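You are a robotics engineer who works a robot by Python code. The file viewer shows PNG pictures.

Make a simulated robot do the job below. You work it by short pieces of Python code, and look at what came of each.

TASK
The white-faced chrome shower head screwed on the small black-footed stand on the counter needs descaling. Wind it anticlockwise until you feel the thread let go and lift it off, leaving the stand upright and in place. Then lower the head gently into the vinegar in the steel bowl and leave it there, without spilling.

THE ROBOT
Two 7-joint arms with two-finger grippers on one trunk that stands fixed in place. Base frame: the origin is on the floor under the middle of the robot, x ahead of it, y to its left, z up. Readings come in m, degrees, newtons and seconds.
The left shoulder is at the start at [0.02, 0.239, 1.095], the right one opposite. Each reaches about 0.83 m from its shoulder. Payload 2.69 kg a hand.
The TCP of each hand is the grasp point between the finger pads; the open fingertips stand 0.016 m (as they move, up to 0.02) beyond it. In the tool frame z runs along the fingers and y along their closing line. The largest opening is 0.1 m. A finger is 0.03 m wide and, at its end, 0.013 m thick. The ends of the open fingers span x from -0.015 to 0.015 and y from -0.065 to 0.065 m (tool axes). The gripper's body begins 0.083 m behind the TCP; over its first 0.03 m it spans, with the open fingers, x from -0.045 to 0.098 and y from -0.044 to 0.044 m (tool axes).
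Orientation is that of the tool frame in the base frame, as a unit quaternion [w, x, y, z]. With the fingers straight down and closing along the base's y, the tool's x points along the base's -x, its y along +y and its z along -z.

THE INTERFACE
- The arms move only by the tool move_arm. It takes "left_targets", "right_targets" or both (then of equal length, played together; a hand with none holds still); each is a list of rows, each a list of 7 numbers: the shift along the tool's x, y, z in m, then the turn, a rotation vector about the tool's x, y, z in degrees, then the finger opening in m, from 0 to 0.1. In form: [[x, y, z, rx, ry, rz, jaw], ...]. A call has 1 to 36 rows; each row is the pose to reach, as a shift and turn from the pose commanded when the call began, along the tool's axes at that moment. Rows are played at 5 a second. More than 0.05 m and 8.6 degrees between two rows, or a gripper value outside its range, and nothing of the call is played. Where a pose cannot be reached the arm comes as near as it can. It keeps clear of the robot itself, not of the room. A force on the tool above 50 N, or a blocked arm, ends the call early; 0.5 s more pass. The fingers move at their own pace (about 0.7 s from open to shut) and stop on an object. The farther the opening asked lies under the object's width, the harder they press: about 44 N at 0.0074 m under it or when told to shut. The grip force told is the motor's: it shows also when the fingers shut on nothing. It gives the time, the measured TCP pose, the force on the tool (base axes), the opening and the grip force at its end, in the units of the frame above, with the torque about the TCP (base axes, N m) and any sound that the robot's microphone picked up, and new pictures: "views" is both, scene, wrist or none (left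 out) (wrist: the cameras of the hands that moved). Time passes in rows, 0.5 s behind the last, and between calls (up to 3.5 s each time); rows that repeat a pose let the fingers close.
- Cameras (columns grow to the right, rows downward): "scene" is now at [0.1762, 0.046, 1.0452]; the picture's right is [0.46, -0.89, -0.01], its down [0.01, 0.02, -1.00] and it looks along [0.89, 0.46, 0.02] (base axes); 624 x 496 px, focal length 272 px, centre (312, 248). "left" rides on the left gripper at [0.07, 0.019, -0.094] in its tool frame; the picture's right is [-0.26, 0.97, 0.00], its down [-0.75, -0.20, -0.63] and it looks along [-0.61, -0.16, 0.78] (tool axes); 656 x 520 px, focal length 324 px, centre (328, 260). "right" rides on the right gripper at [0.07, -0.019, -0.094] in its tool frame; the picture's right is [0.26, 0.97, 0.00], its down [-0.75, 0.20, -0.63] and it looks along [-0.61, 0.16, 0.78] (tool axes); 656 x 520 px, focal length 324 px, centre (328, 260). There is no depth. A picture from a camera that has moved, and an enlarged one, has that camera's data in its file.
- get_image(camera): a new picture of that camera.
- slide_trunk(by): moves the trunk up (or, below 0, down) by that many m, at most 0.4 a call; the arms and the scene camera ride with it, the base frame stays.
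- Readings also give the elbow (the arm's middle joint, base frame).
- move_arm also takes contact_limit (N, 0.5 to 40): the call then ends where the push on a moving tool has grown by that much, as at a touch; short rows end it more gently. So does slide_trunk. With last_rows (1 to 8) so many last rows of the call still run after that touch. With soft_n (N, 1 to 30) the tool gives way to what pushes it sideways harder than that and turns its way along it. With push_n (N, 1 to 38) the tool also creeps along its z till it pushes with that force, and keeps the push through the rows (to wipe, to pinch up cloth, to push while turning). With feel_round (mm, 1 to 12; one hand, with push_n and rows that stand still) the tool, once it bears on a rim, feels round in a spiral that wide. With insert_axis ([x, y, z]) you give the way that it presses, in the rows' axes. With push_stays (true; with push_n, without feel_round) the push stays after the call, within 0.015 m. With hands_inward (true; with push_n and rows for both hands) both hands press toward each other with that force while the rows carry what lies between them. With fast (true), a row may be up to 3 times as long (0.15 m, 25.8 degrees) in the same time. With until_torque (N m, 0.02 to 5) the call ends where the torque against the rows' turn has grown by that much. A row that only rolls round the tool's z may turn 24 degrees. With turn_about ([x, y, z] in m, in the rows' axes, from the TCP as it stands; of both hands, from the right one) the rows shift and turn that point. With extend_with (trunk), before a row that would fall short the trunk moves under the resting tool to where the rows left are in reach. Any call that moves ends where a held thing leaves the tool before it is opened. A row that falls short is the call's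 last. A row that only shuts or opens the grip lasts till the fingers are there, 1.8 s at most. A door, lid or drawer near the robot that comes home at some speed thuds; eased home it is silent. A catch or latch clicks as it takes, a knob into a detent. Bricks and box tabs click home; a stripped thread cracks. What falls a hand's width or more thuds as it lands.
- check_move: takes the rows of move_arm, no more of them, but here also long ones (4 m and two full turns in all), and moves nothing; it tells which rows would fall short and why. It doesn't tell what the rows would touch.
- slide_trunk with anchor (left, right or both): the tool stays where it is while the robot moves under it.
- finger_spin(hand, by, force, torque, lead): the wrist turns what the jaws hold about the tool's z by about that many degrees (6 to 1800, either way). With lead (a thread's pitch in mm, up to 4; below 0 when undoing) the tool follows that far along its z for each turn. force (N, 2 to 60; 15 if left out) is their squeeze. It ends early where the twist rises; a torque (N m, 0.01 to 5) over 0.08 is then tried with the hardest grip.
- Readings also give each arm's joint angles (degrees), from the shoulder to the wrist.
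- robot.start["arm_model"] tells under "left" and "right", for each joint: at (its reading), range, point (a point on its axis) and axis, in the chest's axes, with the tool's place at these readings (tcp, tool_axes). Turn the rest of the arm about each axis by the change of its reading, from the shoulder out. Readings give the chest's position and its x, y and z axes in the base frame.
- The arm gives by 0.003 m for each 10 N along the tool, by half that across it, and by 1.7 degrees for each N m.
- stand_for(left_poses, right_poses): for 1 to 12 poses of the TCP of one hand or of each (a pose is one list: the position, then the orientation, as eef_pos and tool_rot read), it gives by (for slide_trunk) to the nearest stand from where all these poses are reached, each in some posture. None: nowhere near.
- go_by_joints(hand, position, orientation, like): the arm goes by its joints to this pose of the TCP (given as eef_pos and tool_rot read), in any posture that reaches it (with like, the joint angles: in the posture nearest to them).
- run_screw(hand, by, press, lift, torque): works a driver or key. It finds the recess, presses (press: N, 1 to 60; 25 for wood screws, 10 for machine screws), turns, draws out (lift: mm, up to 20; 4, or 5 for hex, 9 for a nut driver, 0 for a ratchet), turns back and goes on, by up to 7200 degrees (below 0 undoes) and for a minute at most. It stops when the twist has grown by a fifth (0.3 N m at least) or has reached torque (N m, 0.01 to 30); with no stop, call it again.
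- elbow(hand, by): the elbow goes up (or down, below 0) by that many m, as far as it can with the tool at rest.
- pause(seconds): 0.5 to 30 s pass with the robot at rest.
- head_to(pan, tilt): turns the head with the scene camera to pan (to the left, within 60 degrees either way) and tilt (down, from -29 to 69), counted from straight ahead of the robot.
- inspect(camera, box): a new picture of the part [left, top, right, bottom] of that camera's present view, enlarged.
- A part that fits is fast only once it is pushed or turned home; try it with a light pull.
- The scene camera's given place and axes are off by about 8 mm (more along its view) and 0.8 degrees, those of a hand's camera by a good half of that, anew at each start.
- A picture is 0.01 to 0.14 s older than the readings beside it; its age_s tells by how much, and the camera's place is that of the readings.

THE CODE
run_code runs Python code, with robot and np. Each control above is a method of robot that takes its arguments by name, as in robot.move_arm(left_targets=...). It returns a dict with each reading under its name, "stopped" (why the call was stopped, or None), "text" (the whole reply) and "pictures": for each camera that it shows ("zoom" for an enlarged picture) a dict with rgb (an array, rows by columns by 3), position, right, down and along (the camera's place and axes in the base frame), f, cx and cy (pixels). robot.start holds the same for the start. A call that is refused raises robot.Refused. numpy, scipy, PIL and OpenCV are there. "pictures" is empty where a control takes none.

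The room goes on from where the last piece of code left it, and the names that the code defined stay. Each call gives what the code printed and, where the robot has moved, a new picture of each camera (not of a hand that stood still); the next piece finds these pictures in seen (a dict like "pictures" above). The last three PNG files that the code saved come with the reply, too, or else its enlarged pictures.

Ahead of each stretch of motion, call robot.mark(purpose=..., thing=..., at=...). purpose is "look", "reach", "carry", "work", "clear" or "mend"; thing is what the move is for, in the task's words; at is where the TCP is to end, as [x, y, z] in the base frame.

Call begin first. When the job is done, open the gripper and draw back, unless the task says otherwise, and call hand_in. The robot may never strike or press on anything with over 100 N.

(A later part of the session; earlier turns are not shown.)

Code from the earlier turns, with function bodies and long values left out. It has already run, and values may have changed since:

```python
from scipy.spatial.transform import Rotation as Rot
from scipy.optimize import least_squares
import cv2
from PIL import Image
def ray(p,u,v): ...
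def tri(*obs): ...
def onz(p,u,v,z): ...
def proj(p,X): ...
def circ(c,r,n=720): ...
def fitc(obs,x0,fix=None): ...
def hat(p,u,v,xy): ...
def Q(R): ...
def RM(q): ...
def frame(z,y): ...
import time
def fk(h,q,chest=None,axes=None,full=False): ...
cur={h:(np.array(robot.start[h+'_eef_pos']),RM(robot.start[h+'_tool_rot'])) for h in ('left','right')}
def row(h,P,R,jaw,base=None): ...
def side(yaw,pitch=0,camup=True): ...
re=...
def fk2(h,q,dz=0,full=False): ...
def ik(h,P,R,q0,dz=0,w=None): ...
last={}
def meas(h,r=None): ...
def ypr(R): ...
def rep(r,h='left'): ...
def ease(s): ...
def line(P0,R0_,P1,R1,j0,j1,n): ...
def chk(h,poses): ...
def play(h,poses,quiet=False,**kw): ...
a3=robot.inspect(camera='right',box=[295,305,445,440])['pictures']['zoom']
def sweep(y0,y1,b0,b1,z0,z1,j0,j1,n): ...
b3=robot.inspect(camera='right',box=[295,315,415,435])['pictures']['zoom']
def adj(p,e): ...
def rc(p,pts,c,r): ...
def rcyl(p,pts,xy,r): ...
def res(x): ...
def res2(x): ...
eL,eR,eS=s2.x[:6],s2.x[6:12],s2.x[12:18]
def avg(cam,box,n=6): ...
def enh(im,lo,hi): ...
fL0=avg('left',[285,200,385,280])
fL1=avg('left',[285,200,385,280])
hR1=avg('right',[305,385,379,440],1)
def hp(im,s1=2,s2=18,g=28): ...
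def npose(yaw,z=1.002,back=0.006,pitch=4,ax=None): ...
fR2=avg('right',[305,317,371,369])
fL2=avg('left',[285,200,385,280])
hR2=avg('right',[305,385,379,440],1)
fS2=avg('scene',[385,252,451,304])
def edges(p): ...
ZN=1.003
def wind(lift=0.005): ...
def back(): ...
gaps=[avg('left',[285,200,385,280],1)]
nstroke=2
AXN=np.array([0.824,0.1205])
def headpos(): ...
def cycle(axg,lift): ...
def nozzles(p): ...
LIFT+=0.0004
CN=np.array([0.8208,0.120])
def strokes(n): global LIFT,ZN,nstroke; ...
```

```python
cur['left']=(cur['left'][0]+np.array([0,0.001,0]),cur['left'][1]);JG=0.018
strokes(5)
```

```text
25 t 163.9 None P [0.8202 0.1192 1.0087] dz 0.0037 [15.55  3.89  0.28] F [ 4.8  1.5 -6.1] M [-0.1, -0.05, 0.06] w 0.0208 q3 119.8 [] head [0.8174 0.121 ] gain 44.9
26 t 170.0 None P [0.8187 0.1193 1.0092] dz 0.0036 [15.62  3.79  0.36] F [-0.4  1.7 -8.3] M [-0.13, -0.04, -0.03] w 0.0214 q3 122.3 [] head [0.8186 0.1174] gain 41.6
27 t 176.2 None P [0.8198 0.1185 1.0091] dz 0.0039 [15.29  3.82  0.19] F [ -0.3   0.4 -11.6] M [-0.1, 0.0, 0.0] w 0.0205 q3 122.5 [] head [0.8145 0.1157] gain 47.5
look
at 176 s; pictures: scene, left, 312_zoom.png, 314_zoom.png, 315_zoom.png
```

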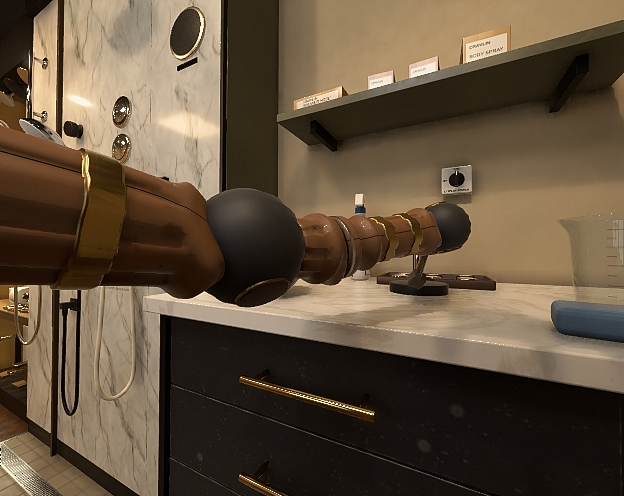

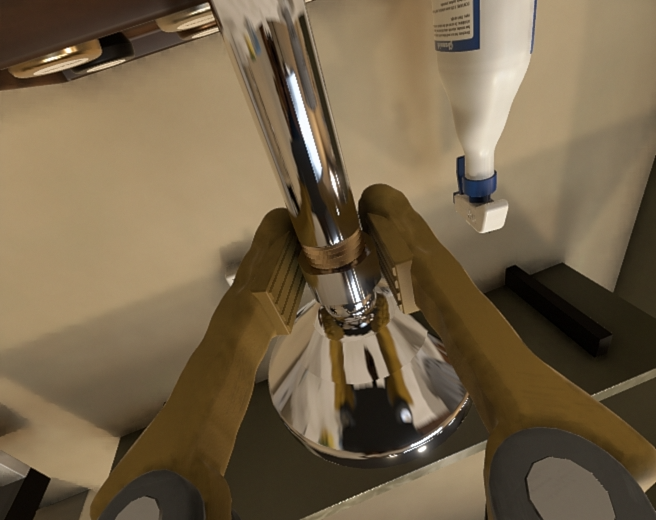

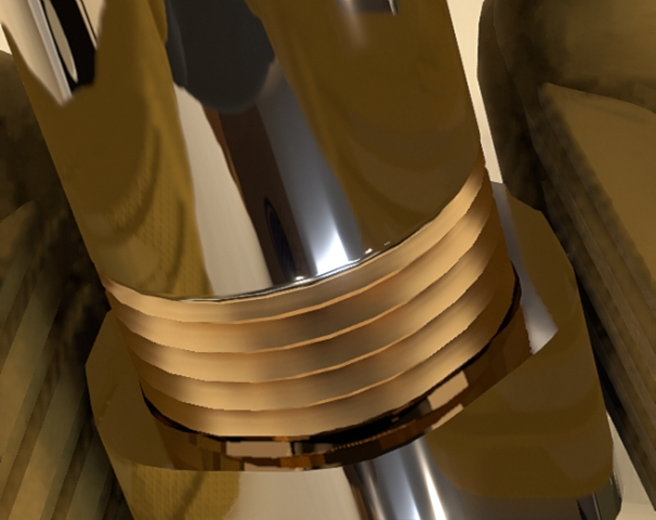

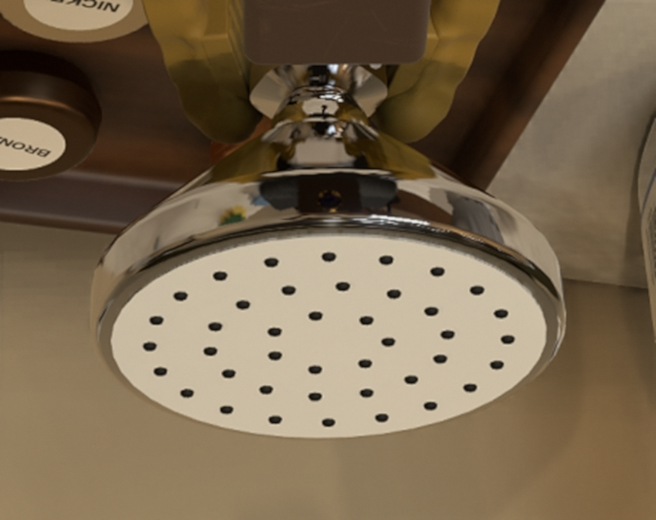

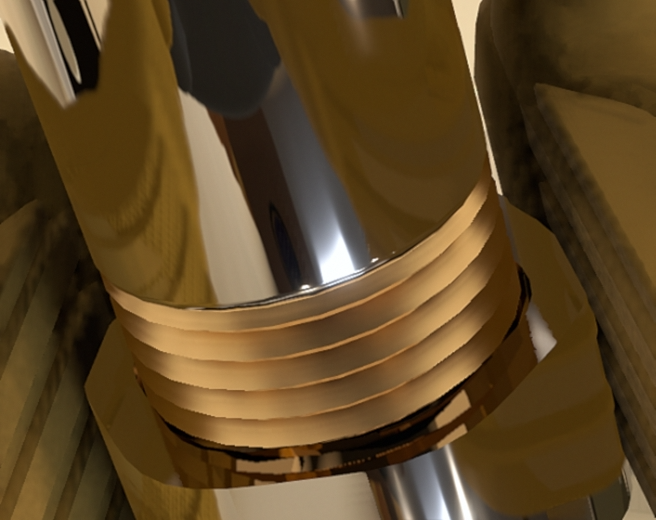

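```python
print(LIFT);ZN+=0.003;LIFT=0.0036;BK=0.006
cur['left']=(cur['left'][0]+np.array([0,-0.001,0]),cur['left'][1])
strokes(2)
```

```text
0.00412
28 t 182.5 None P [0.8179 0.1187 1.0106] dz 0.0053 [15.22  3.95  0.44] F [  0.6   0.7 -15.1] M [-0.03, 0.06, -0.02] w 0.0227 q3 121.9 [] head [0.8226 0.1196] gain 57.8
29 t 188.6 None P [0.8177 0.1201 1.0097] dz 0.0059 [15.54  4.29  0.34] F [ 0.4  2.6 -9.8] M [-0.09, -0.02, 0.04] w 0.0216 q3 121.1 [] head [0.8164 0.1214] gain 44.2
at 189 s; pictures: scene, left, 320_zoom.png, 322_zoom.png, 323_zoom.png
```

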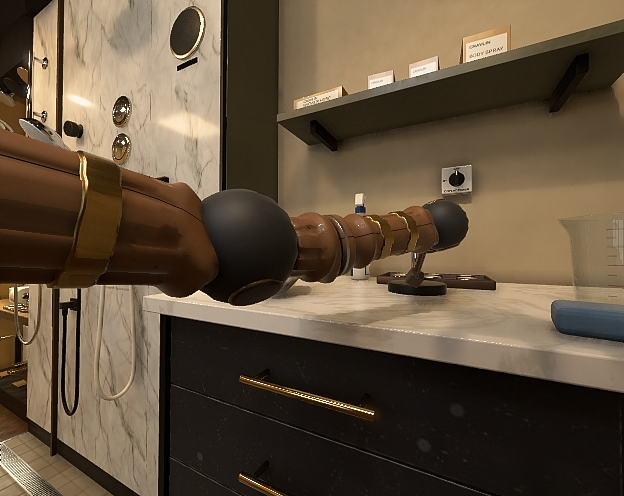

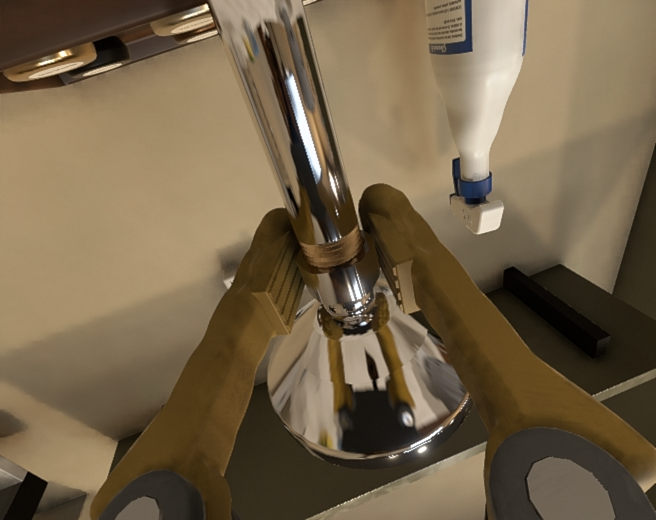

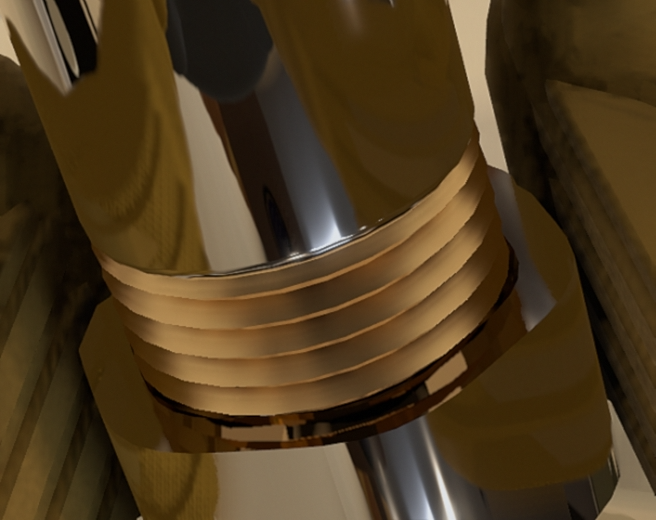

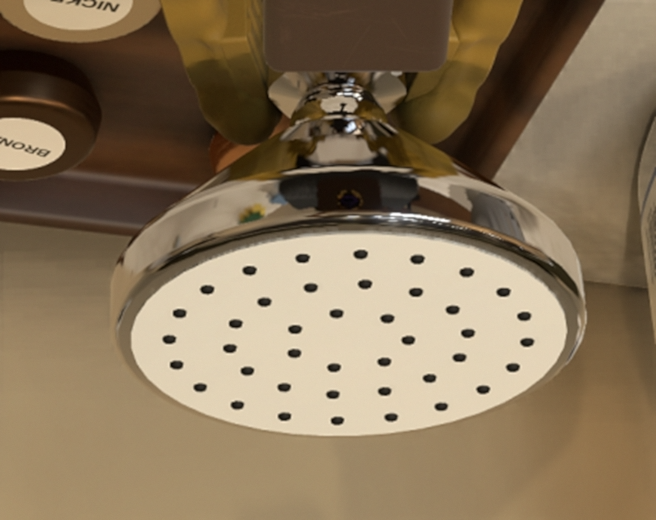

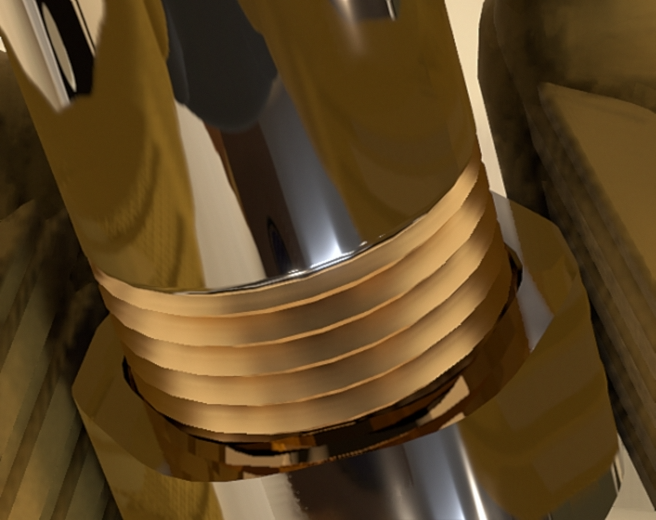

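```python
cur['left']=(cur['left'][0]+np.array([0,0,-0.002]),cur['left'][1]);print(LIFT)
strokes(4)
```

```text
0.00292
30 t 194.8 None P [0.8182 0.1194 1.0123] dz 0.0033 [15.3   4.28  0.41] F [ -0.5  -0.4 -15.1] M [-0.06, 0.11, 0.02] w 0.0238 q3 120.9 [] head [0.8244 0.1204] gain 36.9
31 t 201.1 None P [0.8176 0.1183 1.0135] dz 0.0019 [15.06  4.11  0.46] F [ -1.    0.4 -14.1] M [-0.01, 0.05, -0.01] w 0.0221 q3 120.7 [] head [0.8211 0.1194] gain 37.4
32 t 208.1 None P [0.8199 0.1162 1.0134] dz 0.0017 [15.47  4.36  0.43] F [ -0.7   1.1 -13.9] M [0.01, 0.02, -0.02] w 0.0246 q3 84.0 [] head [0.8219 0.1184] gain 36.9
33 t 213.9 None P [0.8188 0.1177 1.0124] dz 0.0024 [15.32  4.34  0.58] F [  0.4  -0.2 -14.5] M [-0.02, 0.1, 0.03] w 0.0239 q3 87.2 [] head [0.822 0.118] gain 44.8
at 214 s; pictures: scene, left, 334_zoom.png, 336_zoom.png, 337_zoom.png
```

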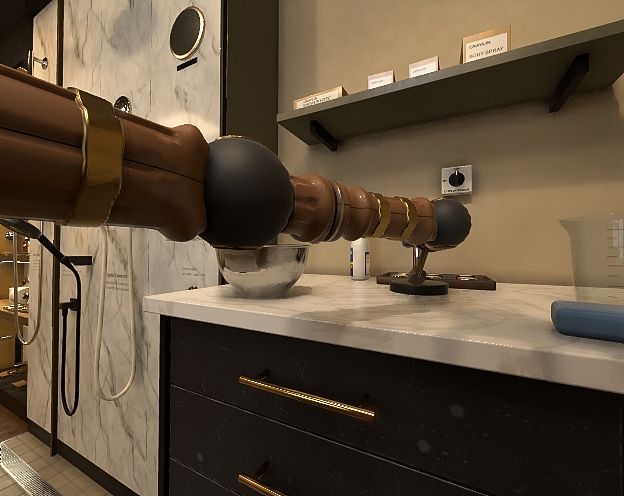

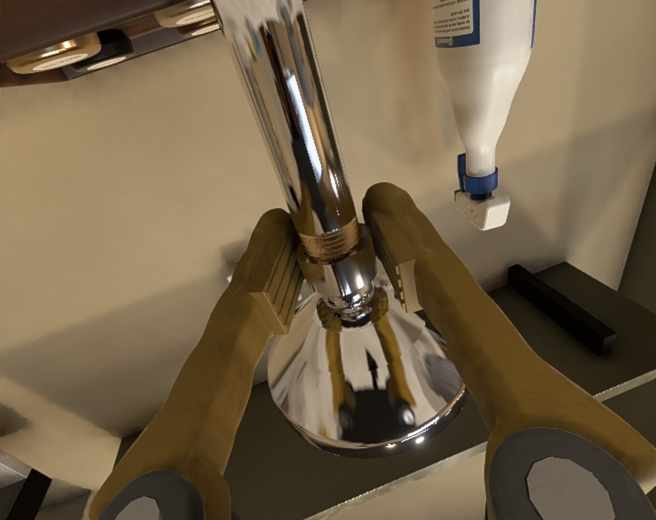

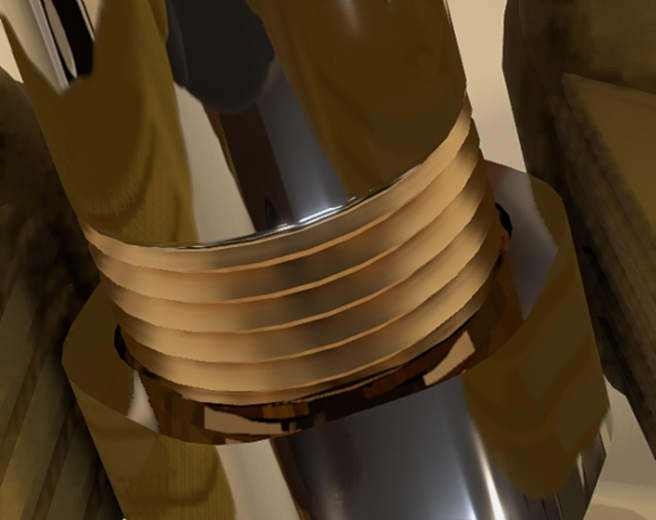

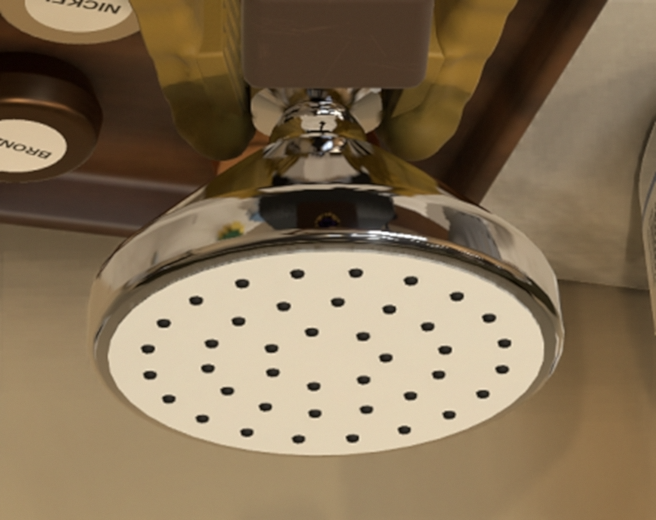

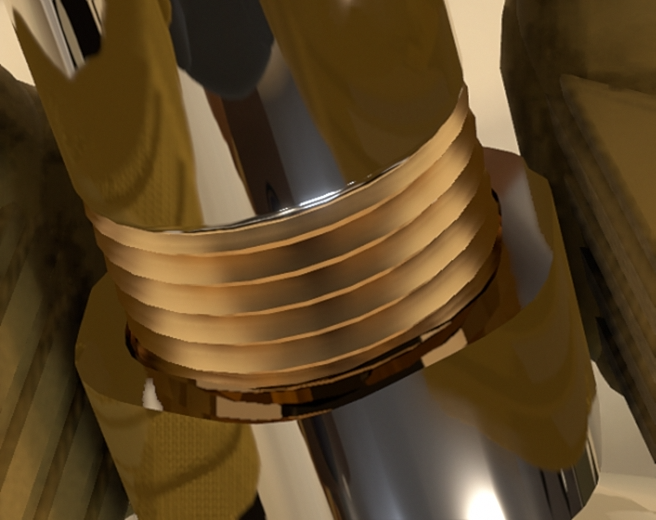

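```python
print(LIFT,ZN,len(gaps))
fS4=avg('scene',[385,252,451,304]);fR4=avg('right',[305,317,371,369])
Image.fromarray(np.vstack([enh(fS2['rgb'],0,160)[230:470],enh(fS4['rgb'],0,160)[230:470]])).save('f1.png')
Image.fromarray(np.hstack([enh(fR2['rgb'],5,70)[:,:330],enh(fR4['rgb'],5,70)[:,:330]])).save('f2.png')
def strip(p):
    M=cv2.getRotationMatrix2D((328,330),-15,1);return cv2.warpAffine(enh(p['rgb']/np.percentile(p['rgb'][250:420,250:400],90)*200,0,255),M,(656,520))[190:500,300:366]
st=[strip(p) for p in [fL2]+gaps];st+= [st[0]*0]*(34-len(st))
Image.fromarray(np.vstack([np.hstack(st[:17]),np.hstack(st[17:])])).save('f3.png')
```

```text
0.0009199999999999998 1.0129749999999973 32
at 214 s; pictures: f1.png, f2.png, f3.png
```

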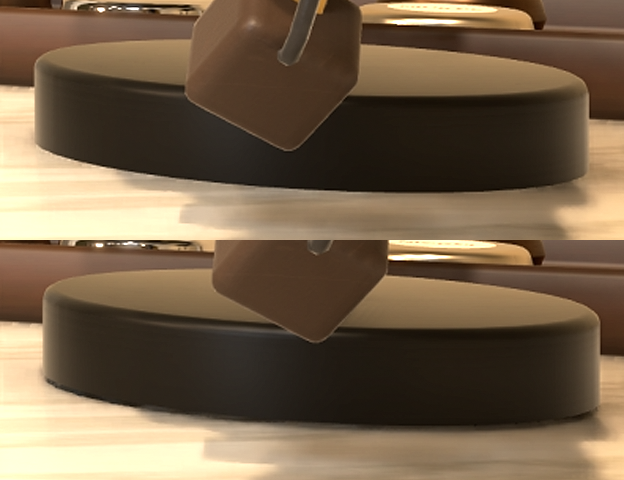

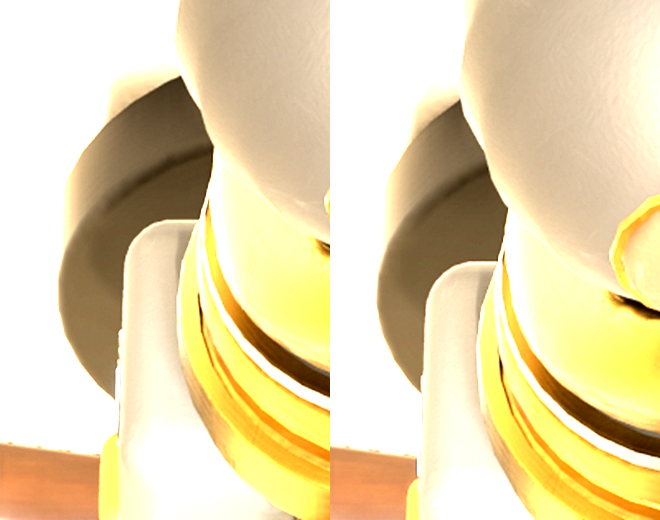

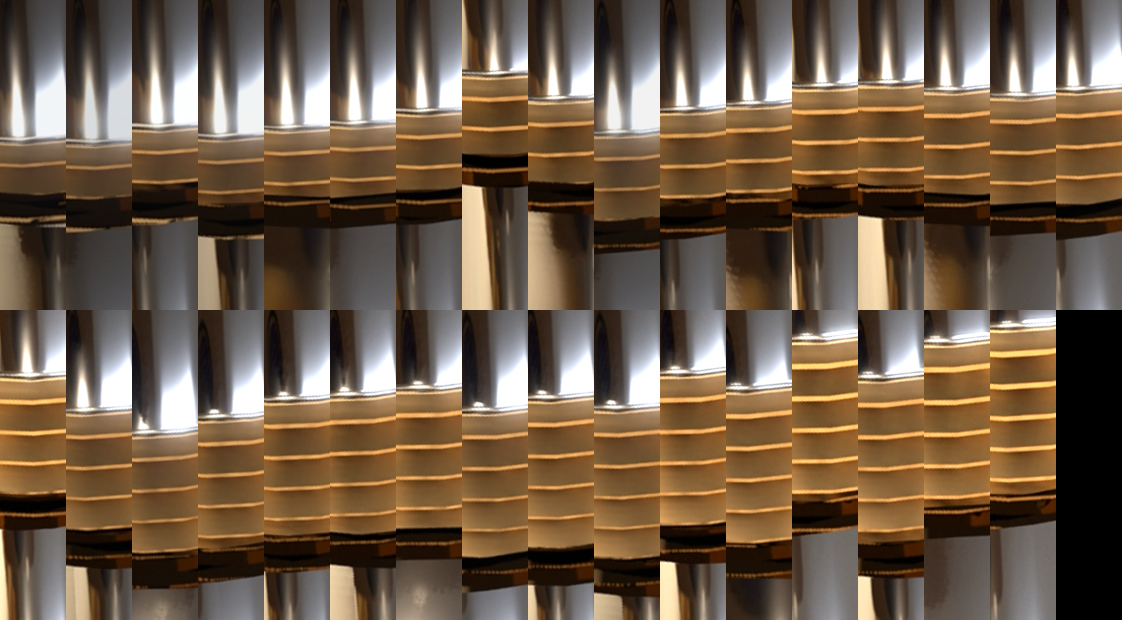

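```python
from scipy.ndimage import map_coordinates, gaussian_filter
from scipy.optimize import minimize
gains=[43,43.5,44.6,44.1,44.5,45.7,44.8,48.7,43.5,43.6,44.5,30.7,27.3,46.2,46.2,47.8,45.1,51.9,44.8,42.4,45.3,44.9,44.1,45.1,44.9,41.6,47.5,57.8,44.2,36.9,37.4,36.9,44.8]
TH=np.cumsum(gains);IM=[fL2]+gaps
MR=cv2.getRotationMatrix2D((328,330),-15,1)
def rot(p): return cv2.warpAffine((p['rgb']/np.percentile(p['rgb'][250:420,250:400],90)*200).astype(np.float32),MR,(656,520),flags=cv2.INTER_CUBIC)
def gam(a): return (np.clip(a/255,0,1)**0.6*255).astype(np.uint8)
sel=[3,7,11,13,18,33]
tiles=[gam(rot(IM[i-1]))[150:480,70:600] for i in sel]
Image.fromarray(np.vstack([np.hstack(tiles[i:i+2]) for i in (0,2,4)])).save('f1.png')
print([(i+1,round(t%60)) for i,t in enumerate(TH)])
```

```text
[(1, 43), (2, 26), (3, 11), (4, 55), (5, 40), (6, 25), (7, 10), (8, 59), (9, 42), (10, 26), (11, 10), (12, 41), (13, 8), (14, 55), (15, 41), (16, 29), (17, 14), (18, 6), (19, 50), (20, 33), (21, 18), (22, 3), (23, 47), (24, 32), (25, 17), (26, 59), (27, 46), (28, 44), (29, 28), (30, 5), (31, 43), (32, 20), (33, 4)]
at 214 s; pictures: f1.png
```

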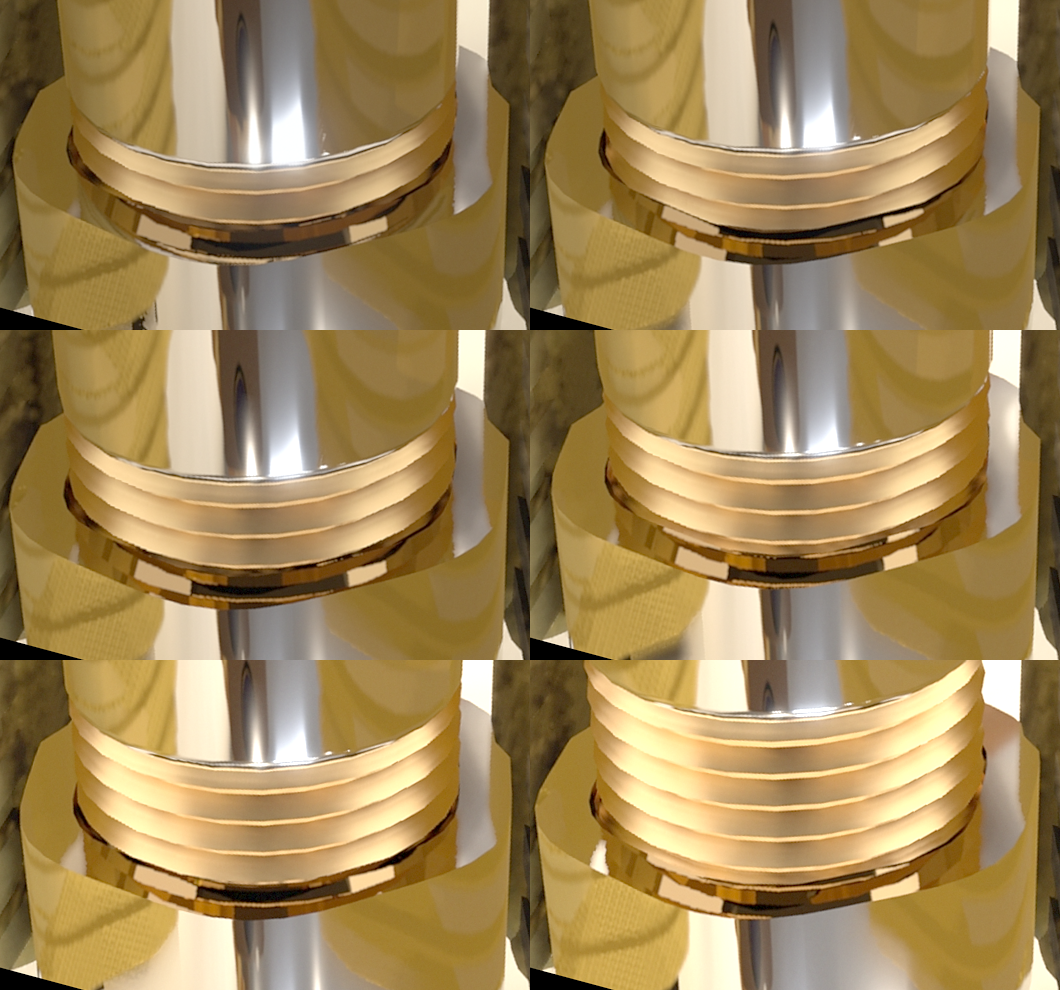

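```python
def tile(i):
    a=gam(rot(IM[i-1]))[190:510,230:430].copy();cv2.putText(a,'%d %d'%(i,TH[i-1]),(5,315),0,0.6,(255,255,255),2);return a
rows=[[1,9,23,27,28,31],[2,16,29,21,25,32],[8,14,26,22,30,33]]
Image.fromarray(np.vstack([np.hstack([tile(i) for i in r_]) for r_ in rows])).save('f1.png')
```

```text
at 214 s; pictures: f1.png
```

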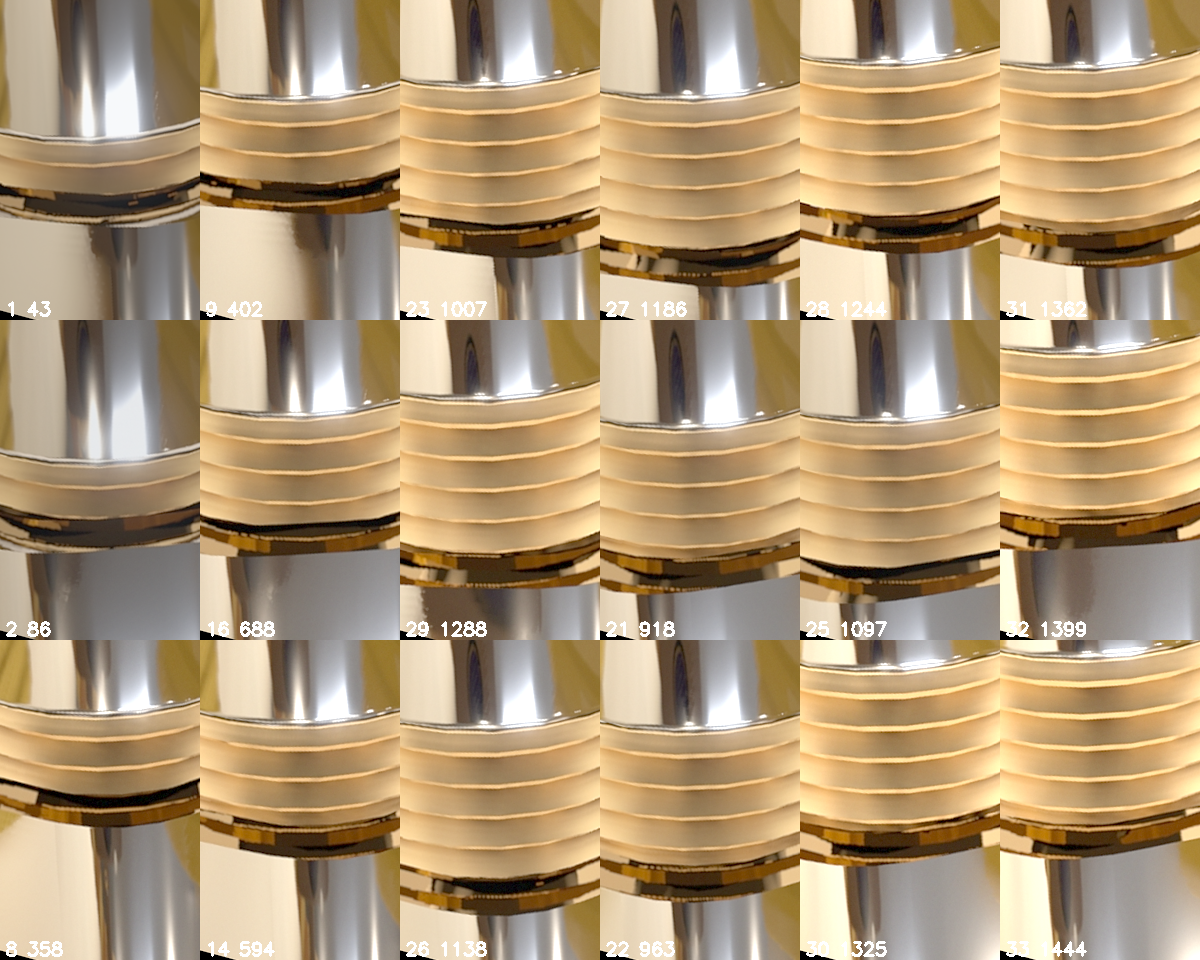

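```python
def feats(p):
    a=np.log(p['rgb']/np.percentile(p['rgb'][250:420,250:400],90)*200+25)
    g=gaussian_filter(a,(1.0,1.0,0));gy,gx=np.gradient(g,axis=0),np.gradient(g,axis=1)
    r=a[...,0];rid=gaussian_filter(r,1.0)-gaussian_filter(r,4.0)
    return gx,gy,np.clip(rid,-0.06,0.06)
def samp(m,uv): return map_coordinates(m,[uv[:,1],uv[:,0]],order=1,mode='nearest')
def escore(F,uv):
    t=np.gradient(uv,axis=0);t/=np.linalg.norm(t,axis=1)[:,None]+1e-9
    e=np.sqrt(sum((samp(F[0][...,c],uv)*-t[:,1]+samp(F[1][...,c],uv)*t[:,0])**2 for c in range(3)))
    return np.sqrt(e+0.003).mean()
GL=dict(rp=0.0103,rt=0.0103,p=0.00178,o=0.00135,af=0.0122,rc=0.0135)
def model(p,x,G=GL):
    c=np.array(x[:3])/1000;Rt=Rot.from_rotvec([x[5],x[6],0],degrees=True).as_matrix()
    w=Rt.T@(p['position']-c);a0=np.arctan2(w[1],w[0]);d=np.hypot(*w[:2])
    pt=lambda r,a,z:proj(p,c+np.stack([r*np.cos(a),r*np.sin(a),z+0*a],1)@Rt.T)
    be=np.arccos(G['rp']/d);zz=np.linspace(-0.011,-0.001,30)
    sil=[pt(G['rp'],a0+s*be+0*zz,zz) for s in (1,-1)]
    aa=a0+np.linspace(-1.1,1.1,70)
    nr=int((x[3]/1000-G['o']-0.0002)/G['p'])+1
    rid=[pt(G['rt'],aa,G['o']+k*G['p']) for k in range(7)]
    ch=pt(G['rp'],aa,0.0)
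    an=a0+np.linspace(-1.9,1.9,120);rel=(an-np.radians(x[4])+np.pi/6)%(np.pi/3)-np.pi/6
    nut=pt(np.minimum(G['af']/np.cos(rel),G['rc']),an,x[3]/1000)
    return sil,ch,rid,nut
def draw(p,x,n,G=GL):
    a=cv2.resize(gam(p['rgb']),None,fx=1.5,fy=1.5);sil,ch,rid,nut=model(p,x,G)
    for L in sil+[ch]+rid[:n]+[nut]:
        for u,v in L[::2]: cv2.circle(a,(int(round(u*1.5)),int(round(v*1.5))),1,(0,255,255),-1)
    return a
def rcm(p,pts,L): 
    Ld=np.concatenate([np.linspace(L[i],L[i+1],12) for i in range(len(L)-1)])
    return [np.min(np.linalg.norm(Ld-q,axis=1)) for q in pts]
p=IM[32]
def r0(v):
    G=dict(GL);G['p'],G['o'],G['af'],G['rc']=v[7:]/1000
    sil,ch,rid,nut=model(p,v[:7],G);sl=np.concatenate([np.linspace(s[0],s[-1],200) for s in sil])
    return np.r_[[np.min(np.linalg.norm(sl-q,axis=1)) for q in [(38,100),(72,180),(452,30),(460,65)]],rcm(p,[(130,229),(200,231),(300,208),(400,162)],ch),rcm(p,[(200,255),(300,233)],rid[0]),rcm(p,[(250,373),(330,360)],rid[4]),rcm(p,[(76,335),(100,398),(160,413),(250,423),(300,419),(400,383),(520,312),(553,230)],nut),v[5:7]*2]
s=least_squares(r0,np.r_[826,119,1003,9.3,50,0,0,1.78,1.35,12.2,13.5],diff_step=1e-5);print(s.x.round(2),s.fun.round(1))
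x33=s.x[:7];GL['p'],GL['o'],GL['af'],GL['rc']=s.x[7:]/1000
Image.fromarray(draw(p,x33,5)).save('f1.png')
```

```text
[ 8.14210e+02  1.20110e+02  9.96300e+02  9.14000e+00 -1.27768e+03
  1.28000e+00 -2.95000e+00  1.74000e+00  1.19000e+00  1.31500e+01
  1.31200e+01] [ 3.   3.7  0.9  3.5  0.4  0.3  2.5  2.7  1.6  1.5  0.7  0.8  0.5  2.4
  6.2  0.5  3.5  2.   2.6  1.2  2.6 -5.9]
at 214 s; pictures: f1.png
```

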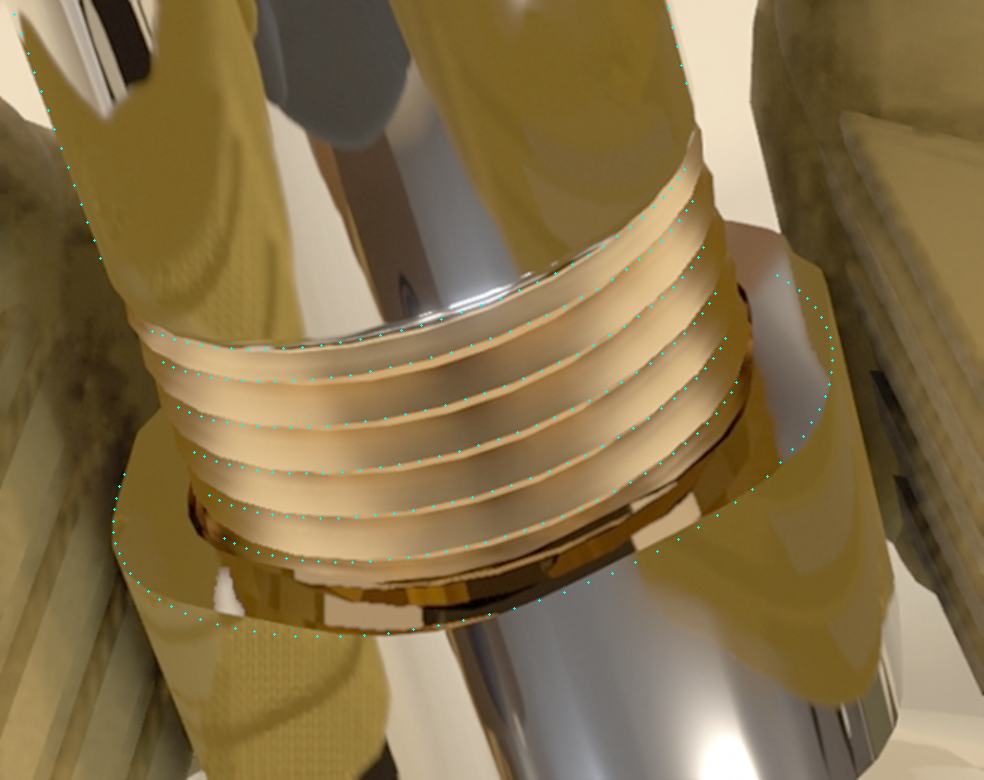

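```python
GL=dict(rp=0.0103,rt=0.0103,p=0.00174,o=0.00125,af=0.0005,rc=0.0130)
def model(p,x,G=None):
    G=G or GL
    c=np.array(x[:3])/1000;Rt=Rot.from_rotvec([x[5],x[6],0],degrees=True).as_matrix()
    w=Rt.T@(p['position']-c);a0=np.arctan2(w[1],w[0]);d=np.hypot(*w[:2])
    pt=lambda r,a,z:proj(p,c+np.stack([r*np.cos(a),r*np.sin(a),z+0*a],1)@Rt.T)
    be=np.arccos(G['rp']/d);zz=np.linspace(-0.009,-0.001,30)
    sil=[pt(G['rp'],a0+s*be+0*zz,zz) for s in (1,-1)]
    aa=a0+np.linspace(-1.1,1.1,70)
    rid=[pt(G['rt'],aa,G['o']+k*G['p']) for k in range(6)]
    ch=pt(G['rp'],aa,0.0)
    an=a0+np.linspace(-1.9,1.9,120)
    nut=pt(G['rc']+G['af']*np.cos(6*(an-np.radians(x[4]))),an,x[3]/1000)
    return sil,ch,rid,nut
def feats(p,s=1.0):
    a=np.log(p['rgb']/np.percentile(p['rgb'][250:420,250:400],90)*200+25)
    g=gaussian_filter(a,(s,s,0));gy,gx=np.gradient(g,axis=0)*s,np.gradient(g,axis=1)*s
    r=a[...,0];rid=gaussian_filter(np.clip(gaussian_filter(r,0.8)-gaussian_filter(r,4.0),-0.06,0.1),s*0.7)*s
    return gx,gy,rid
def score(p,F,x,n,G=None,nutw=2):
    sil,ch,rid,nut=model(p,x,G)
    return escore(F,sil[0])*0.5+escore(F,sil[1])*0.5+escore(F,ch)*0.5+nutw*escore(F,nut)+5*np.mean([samp(F[2],L).mean() for L in rid[:n]])
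def nm(f,x,st,it=900):
    x=np.array(x,float);st=np.array(st,float)
    s=minimize(lambda v:-f(v),x,method='Nelder-Mead',options=dict(initial_simplex=np.vstack([x,x+np.diag(st)]),maxfev=it,xatol=0.005,fatol=1e-5));return s.x,-s.fun
p=IM[32];best=None
F3,F1=feats(p,3),feats(p,1.2)
def mkG(v): return dict(rp=0.0103,rt=v[0]/1000,p=v[1]/1000,o=v[2]/1000,af=v[3]/1000,rc=v[4]/1000)
for ph in (0,15,30,45):
    v=np.r_[x33,10.3,1.74,1.2,0.45,13.0];v[4]=ph
    for F_ in (F3,F1,F1):
        v,sc=nm(lambda v:score(p,F_,v[:7],5,mkG(v[7:])),v,[.3,.1,.2,.1,5,.5,.5,.1,.02,.1,.1,.1],900)
    print(v.round(2),sc)
    if best is None or sc>best[1]: best=(v,sc)
x33=best[0][:7];GL=mkG(best[0][7:])
def draw(p,x,n):
    a=cv2.resize(gam(p['rgb']),None,fx=1.5,fy=1.5);sil,ch,rid,nut=model(p,x)
    for L in sil+[ch]+rid[:n]+[nut]:
        for u,v in L[::2]: cv2.circle(a,(int(round(u*1.5)),int(round(v*1.5))),1,(0,255,255),-1)
    return a
Image.fromarray(draw(p,x33,5)).save('f1.png')
```

```text
[ 8.1388e+02  1.2002e+02  9.9608e+02  9.0600e+00  1.3790e+01  2.1700e+00
 -3.0000e+00  8.1700e+00  1.7300e+00  2.4900e+00  3.3000e-01  1.2970e+01] 2.1301616995611172
[ 8.1410e+02  1.2004e+02  9.9573e+02  9.3900e+00  1.8010e+01  1.6400e+00
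 -3.6000e-01  1.1730e+01  1.7400e+00  5.6000e-01  3.8000e-01  1.2870e+01] 1.9838412591241672
[ 8.1360e+02  1.1996e+02  9.9596e+02  9.1300e+00  1.1880e+01  2.4000e+00
 -4.5200e+00  1.1470e+01  1.6500e+00  1.0300e+00  3.5000e-01  1.3020e+01] 1.8526250157314068
[ 8.1458e+02  1.2021e+02  9.9573e+02  8.8100e+00  4.3110e+01  1.8000e-01
  1.7500e+00  1.0070e+01  1.8200e+00  1.3900e+00 -2.2000e-01  1.3640e+01] 2.1596627771737262
at 214 s; pictures: f1.png
```

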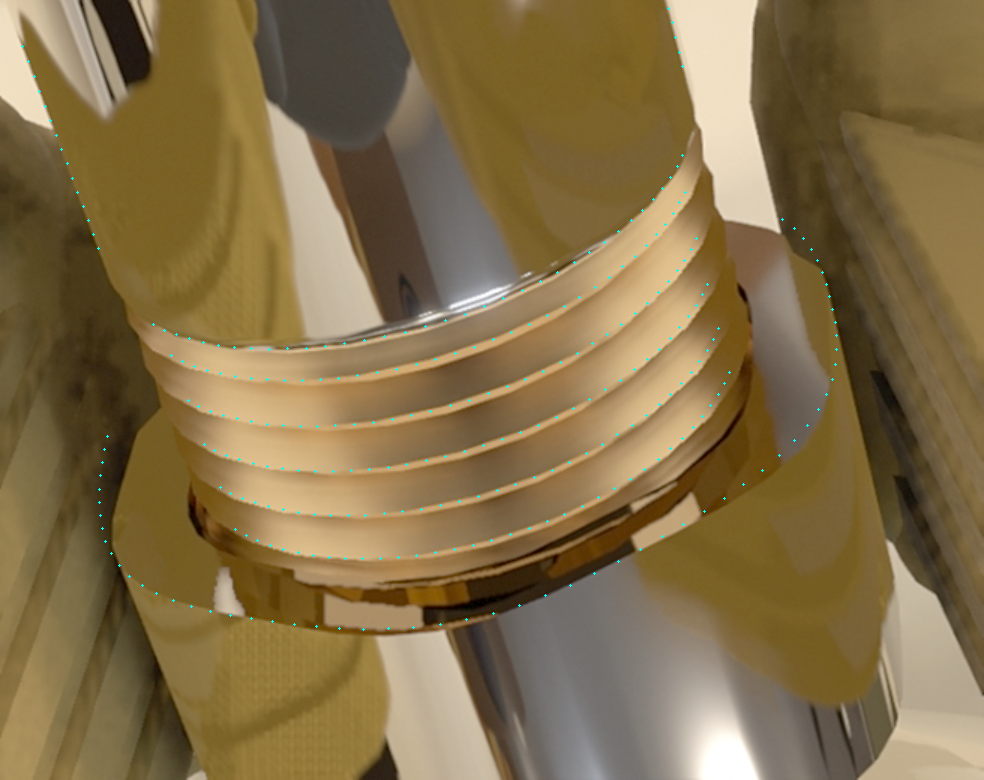

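```python
GL=mkG([10.2,1.79,1.3,0.38,13.0])
def pscore(p,F,v,n): return score(p,F,np.r_[v,5,0,0.6,0.5],n,nutw=0)
v,_=nm(lambda v:score(p,F1,np.r_[v[:3],5,0,0.6,0.5],5,mkG([10.2,v[3],v[4],.38,13]),0),[814.5,120.2,995.8,1.79,1.3],[.2,.1,.1,.02,.05]);print(v);GL=mkG([10.2,v[3],v[4],.38,13])
B33=np.stack([p['right'],p['down'],p['along']],1);cc=B33.T@(v[:3]/1000-p['position'])
FIT={};FF={}
def fitpipe(q,th):
    B=np.stack([q['right'],q['down'],q['along']],1);c0=(q['position']+B@cc)*1000
    n=int(np.clip((min(th,1280)+640)//360,1,6));Fa,Fb=feats(q,2.5),feats(q,1.2)
    fw=np.array([q['along'][0],q['along'][1],0]);fw/=np.linalg.norm(fw);lat=np.array([-fw[1],fw[0],0]);d=B@cc/np.linalg.norm(cc)
    c0=c0+[0,0,(1280-min(th,1280))/360*1.8]
    cands=[c0+fw*a+lat*b+[0,0,z] for a in np.arange(-5,5.1,1.25) for b in (-0.4,0,0.4) for z in np.arange(-2,2.1,0.3)]
    sc=[pscore(q,Fa,c,n) for c in cands];out=[]
    for i in np.argsort(sc)[-4:]:
        w,_=nm(lambda v:pscore(q,Fa,v,n),cands[i],[.5,.2,.3],150);out.append(nm(lambda v:pscore(q,Fb,v,n),w,[.3,.1,.2],150))
    return max(out,key=lambda t:t[1])+(n,Fb)
t0=time.time()
for i in (1,3,7,11,13,16,18,20,22,24,25,26,27,28,29,30,31,32,33):
    w,sc,n,Fb=fitpipe(IM[i-1],TH[i-1]);FIT[i]=(w,n);FF[i]=Fb
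    gs=np.arange(1.5,11,0.02);es=[escore(Fb,model(IM[i-1],np.r_[w,g,TH[i-1]+9,0.6,0.5])[3]) for g in gs];g=gs[np.argmax(es)]
    FIT[i]=(np.r_[w,g,TH[i-1]+9,0.6,0.5],n)
    print(i,round(TH[i-1]),w.round(1),round(sc,2),round(g,2),round(max(es),3),'lag',round(TH[i-1]-g/GL['p']/1000*360),flush=True)
print(time.time()-t0)
Image.fromarray(np.vstack([np.hstack([draw(IM[i-1],*FIT[i])[200:,60:940] for i in r_]) for r_ in ((3,24),(28,33))])).save('f1.png')
```

```text
[814.52761161 120.17591584 995.89646845   1.78029673   1.29390128]
1 43 [814.2 125.1 996.4] 1.24 1.56 0.291 lag -272
3 131 [815.3 123.5 994.4] 1.19 3.56 0.327 lag -589
7 310 [815.7 122.  996. ] 1.13 3.26 0.361 lag -349
11 490 [814.4 123.  996.4] 1.13 5.38 0.38 lag -597
13 548 [817.8 124.4 994.9] 1.12 5.6 0.393 lag -584
16 689 [814.9 129.2 997.3] 1.14 1.5 0.314 lag 385
18 786 [813.9 123.1 995.2] 1.12 6.76 0.375 lag -581
20 873 [812.6 123.7 994.5] 1.14 7.24 0.284 lag -591
22 963 [812.1 127.4 995.5] 1.09 7.64 0.369 lag -582
24 1052 [811.7 125.5 994.9] 1.06 8.08 0.347 lag -582
25 1097 [811.3 122.4 994.3] 1.15 8.28 0.379 lag -577
26 1139 [811.2 122.1 994.6] 1.13 6.32 0.406 lag -139
27 1186 [811.7 120.9 994.3] 1.18 8.8 0.331 lag -593
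28 1244 [811.3 121.8 996.7] 1.12 8.7 0.342 lag -515
29 1288 [809.8 124.9 995.6] 1.14 8.96 0.334 lag -524
30 1325 [813.8 122.  997.9] 1.05 9.0 0.379 lag -495
31 1363 [809.5 121.8 996.4] 1.11 9.1 0.331 lag -478
32 1400 [811.2 121.9 996. ] 1.05 9.18 0.337 lag -457
33 1444 [814.5 120.2 995.9] 1.13 9.28 0.361 lag -432
21.21497416496277
at 214 s; pictures: f1.png
```

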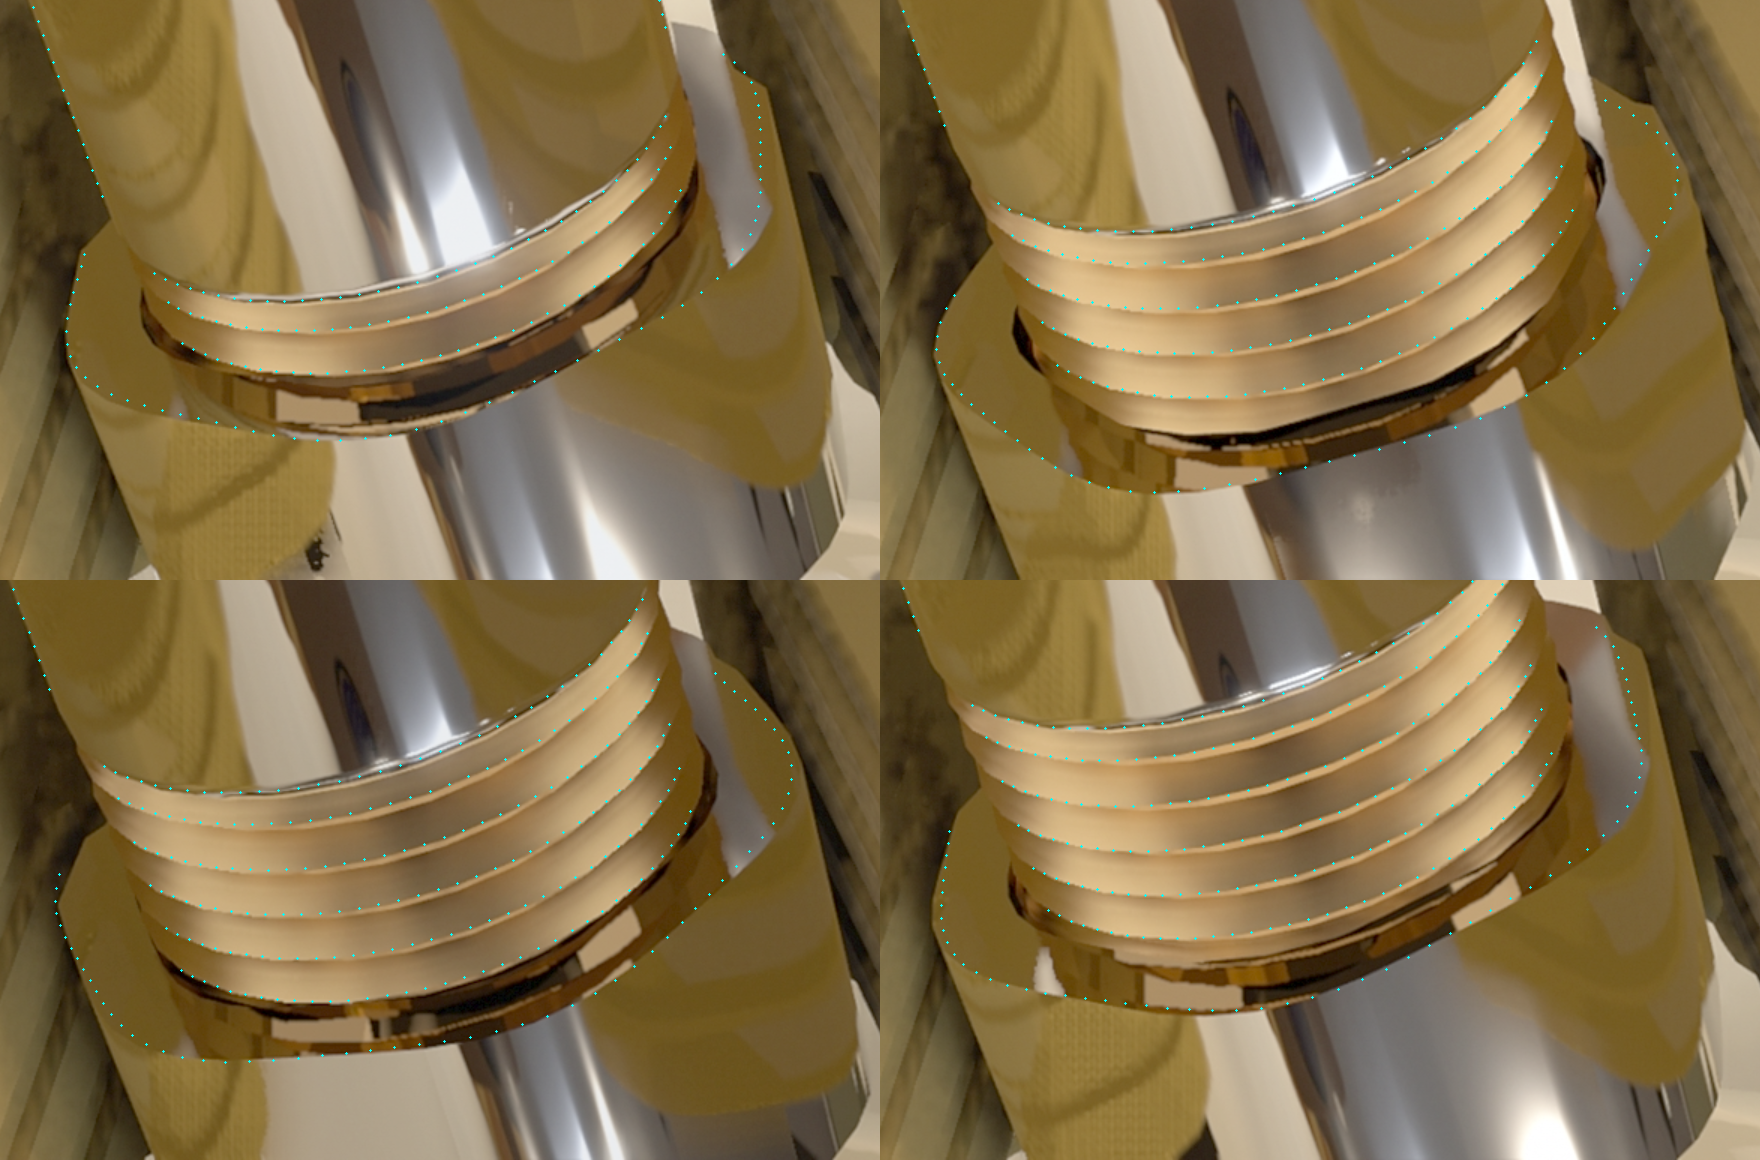

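```python
def phases(p):
    c,rr_,an=nozzles(p);Y=np.stack([rr_*np.cos(np.radians(an)),rr_*np.sin(np.radians(an))],1)
    f=lambda m,n:np.degrees(np.angle(np.exp(1j*n*np.radians(an[m])).mean()))/n
    return f(rr_<0.017,7),f((rr_>0.017)&(rr_<0.029),14),f(rr_>0.029,20)
PH0=np.mean([phases(b3),phases(a3)],0)
def absang(p):
    d=np.array(phases(p))-PH0;t=np.arange(0,360,0.1)
    e=sum((((d[i]-t)+180/n)%(360/n)-180/n)**2 for i,n in enumerate((7,14,20)));i=e.argmin()
    e2=e[np.abs((t-t[i]+180)%360-180)>10].min();return round(t[i],1),round(e[i],2),round(e2,2)
print(PH0,absang(hR1),absang(hR2),absang(avg('right',[305,385,379,440],1)),TH[-1]%360)
for i in (2,4,5,6,8,9,10,12):
    w,sc,n,Fb=fitpipe(IM[i-1],TH[i-1]);g0=(TH[i-1]+589)/360*1.78
    gs=np.arange(g0-0.5,g0+0.5,0.02);es=[escore(Fb,model(IM[i-1],np.r_[w,g,TH[i-1]+9,0.6,0.5])[3]) for g in gs];g=gs[np.argmax(es)]
    print(i,round(TH[i-1]),round(g,2),round(max(es),3),'lag',round(TH[i-1]-g/GL['p']/1000*360))
for q,th in ((fL0,0),(fL1,14.5),(fL2,43)):
    w,sc,n,Fb=fitpipe(q,th);g0=(th+589)/360*1.78
    gs=np.arange(g0-0.5,g0+0.5,0.02);es=[escore(Fb,model(q,np.r_[w,g,th+9,0.6,0.5])[3]) for g in gs];g=gs[np.argmax(es)]
    print(th,round(g,2),round(max(es),3),'lag',round(th-g/GL['p']/1000*360))
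```

```text
code32:7: RuntimeWarning: Mean of empty slice.
  X=np.array([onz(adj(p,eR),u,v,1.062)[:2] for (u,v),a in zip(ce[1:],st[1:,4]) if a>8]);c=X.mean(0);Y=X-c
Traceback (most recent call last):
  File "code45", line 6, in <module>
    PH0=np.mean([phases(b3),phases(a3)],0)
                 ~~~~~~^^^^
  File "code45", line 3, in phases
    c,rr_,an=nozzles(p);Y=np.stack([rr_*np.cos(np.radians(an)),rr_*np.sin(np.radians(an))],1)
             ~~~~~~~^^^
  File "code32", line 8, in nozzles
    return c,np.hypot(*Y.T),np.degrees(np.arctan2(Y[:,1],Y[:,0]))
             ~~~~~~~~^^^^^^
TypeError: hypot() takes from 2 to 3 positional arguments but 0 were given
at 214 s; pictures: none, as the robot has not moved
```

```python
def nozzles(p,z=1.062):
    g=p['rgb'].mean(2);u,v=proj(adj(p,eR),[0.822,0.12,z]).astype(int);w=np.median(g[v-20:v+20,u-20:u+20])
    m=(g>0.88*w).astype(np.uint8);n,lab,st,ce=cv2.connectedComponentsWithStats(m);i=np.bincount(lab[v-20:v+20,u-20:u+20].ravel()).argmax()
    cs,_=cv2.findContours((lab==i).astype(np.uint8),cv2.RETR_EXTERNAL,cv2.CHAIN_APPROX_NONE);full=np.zeros_like(m);cv2.drawContours(full,cs,-1,1,-1)
    n,lab,st,ce=cv2.connectedComponentsWithStats(((full==1)&(g<0.62*w)).astype(np.uint8))
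    X=np.array([onz(adj(p,eR),u,v,z)[:2] for (u,v),a in zip(ce[1:],st[1:,4]) if a>8]);c=X.mean(0);Y=X-c
    return c,np.hypot(*Y.T),np.degrees(np.arctan2(Y[:,1],Y[:,0]))
PH0=np.mean([phases(b3),phases(a3)],0)
def absang(p):
    d=np.array(phases(p))-PH0;t=np.arange(0,360,0.1)
    e=sum((((d[i]-t)+180/n)%(360/n)-180/n)**2 for i,n in enumerate((7,14,20)));i=e.argmin()
    e2=e[np.abs((t-t[i]+180)%360-180)>10].min();return round(t[i],1),round(e[i],2),round(e2,2)
print(PH0,absang(hR1),absang(hR2),absang(avg('right',[305,385,379,440],1)),TH[-1]%360)
def gapfit(q,th,lag):
    w,sc,n,Fb=fitpipe(q,th);g0=(th-lag)/360*1.78
    gs=np.arange(g0-0.5,g0+0.5,0.02);es=[escore(Fb,model(q,np.r_[w,g,th+9,0.6,0.5])[3]) for g in gs];g=gs[np.argmax(es)]
    print(round(th),round(g,2),round(max(es),3),'lag',round(th-g/GL['p']/1000*360))
for i in (2,4,5,6,8,9,10,12): gapfit(IM[i-1],TH[i-1],-589)
for q,th in ((fL0,0),(fL1,14.5),(fL2,43)): gapfit(q,th,-589)
```

```text
[-0.02943243  6.44580165  0.21215723] (np.float64(14.4), np.float64(0.02), np.float64(4.37)) (np.float64(42.9), np.float64(0.01), np.float64(4.35)) (np.float64(313.1), np.float64(0.01), np.float64(4.4)) 4.300000000000182
86 3.32 0.306 lag -585
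175 3.64 0.344 lag -561
220 4.06 0.295 lag -601
265 4.18 0.312 lag -581
359 4.19 0.184 lag -488
402 4.94 0.325 lag -597
446 5.18 0.322 lag -601
521 5.55 0.361 lag -601
0 2.41 0.133 lag -488
14 2.84 0.124 lag -561
43 3.12 0.128 lag -589
at 214 s; pictures: 351_zoom.png
```

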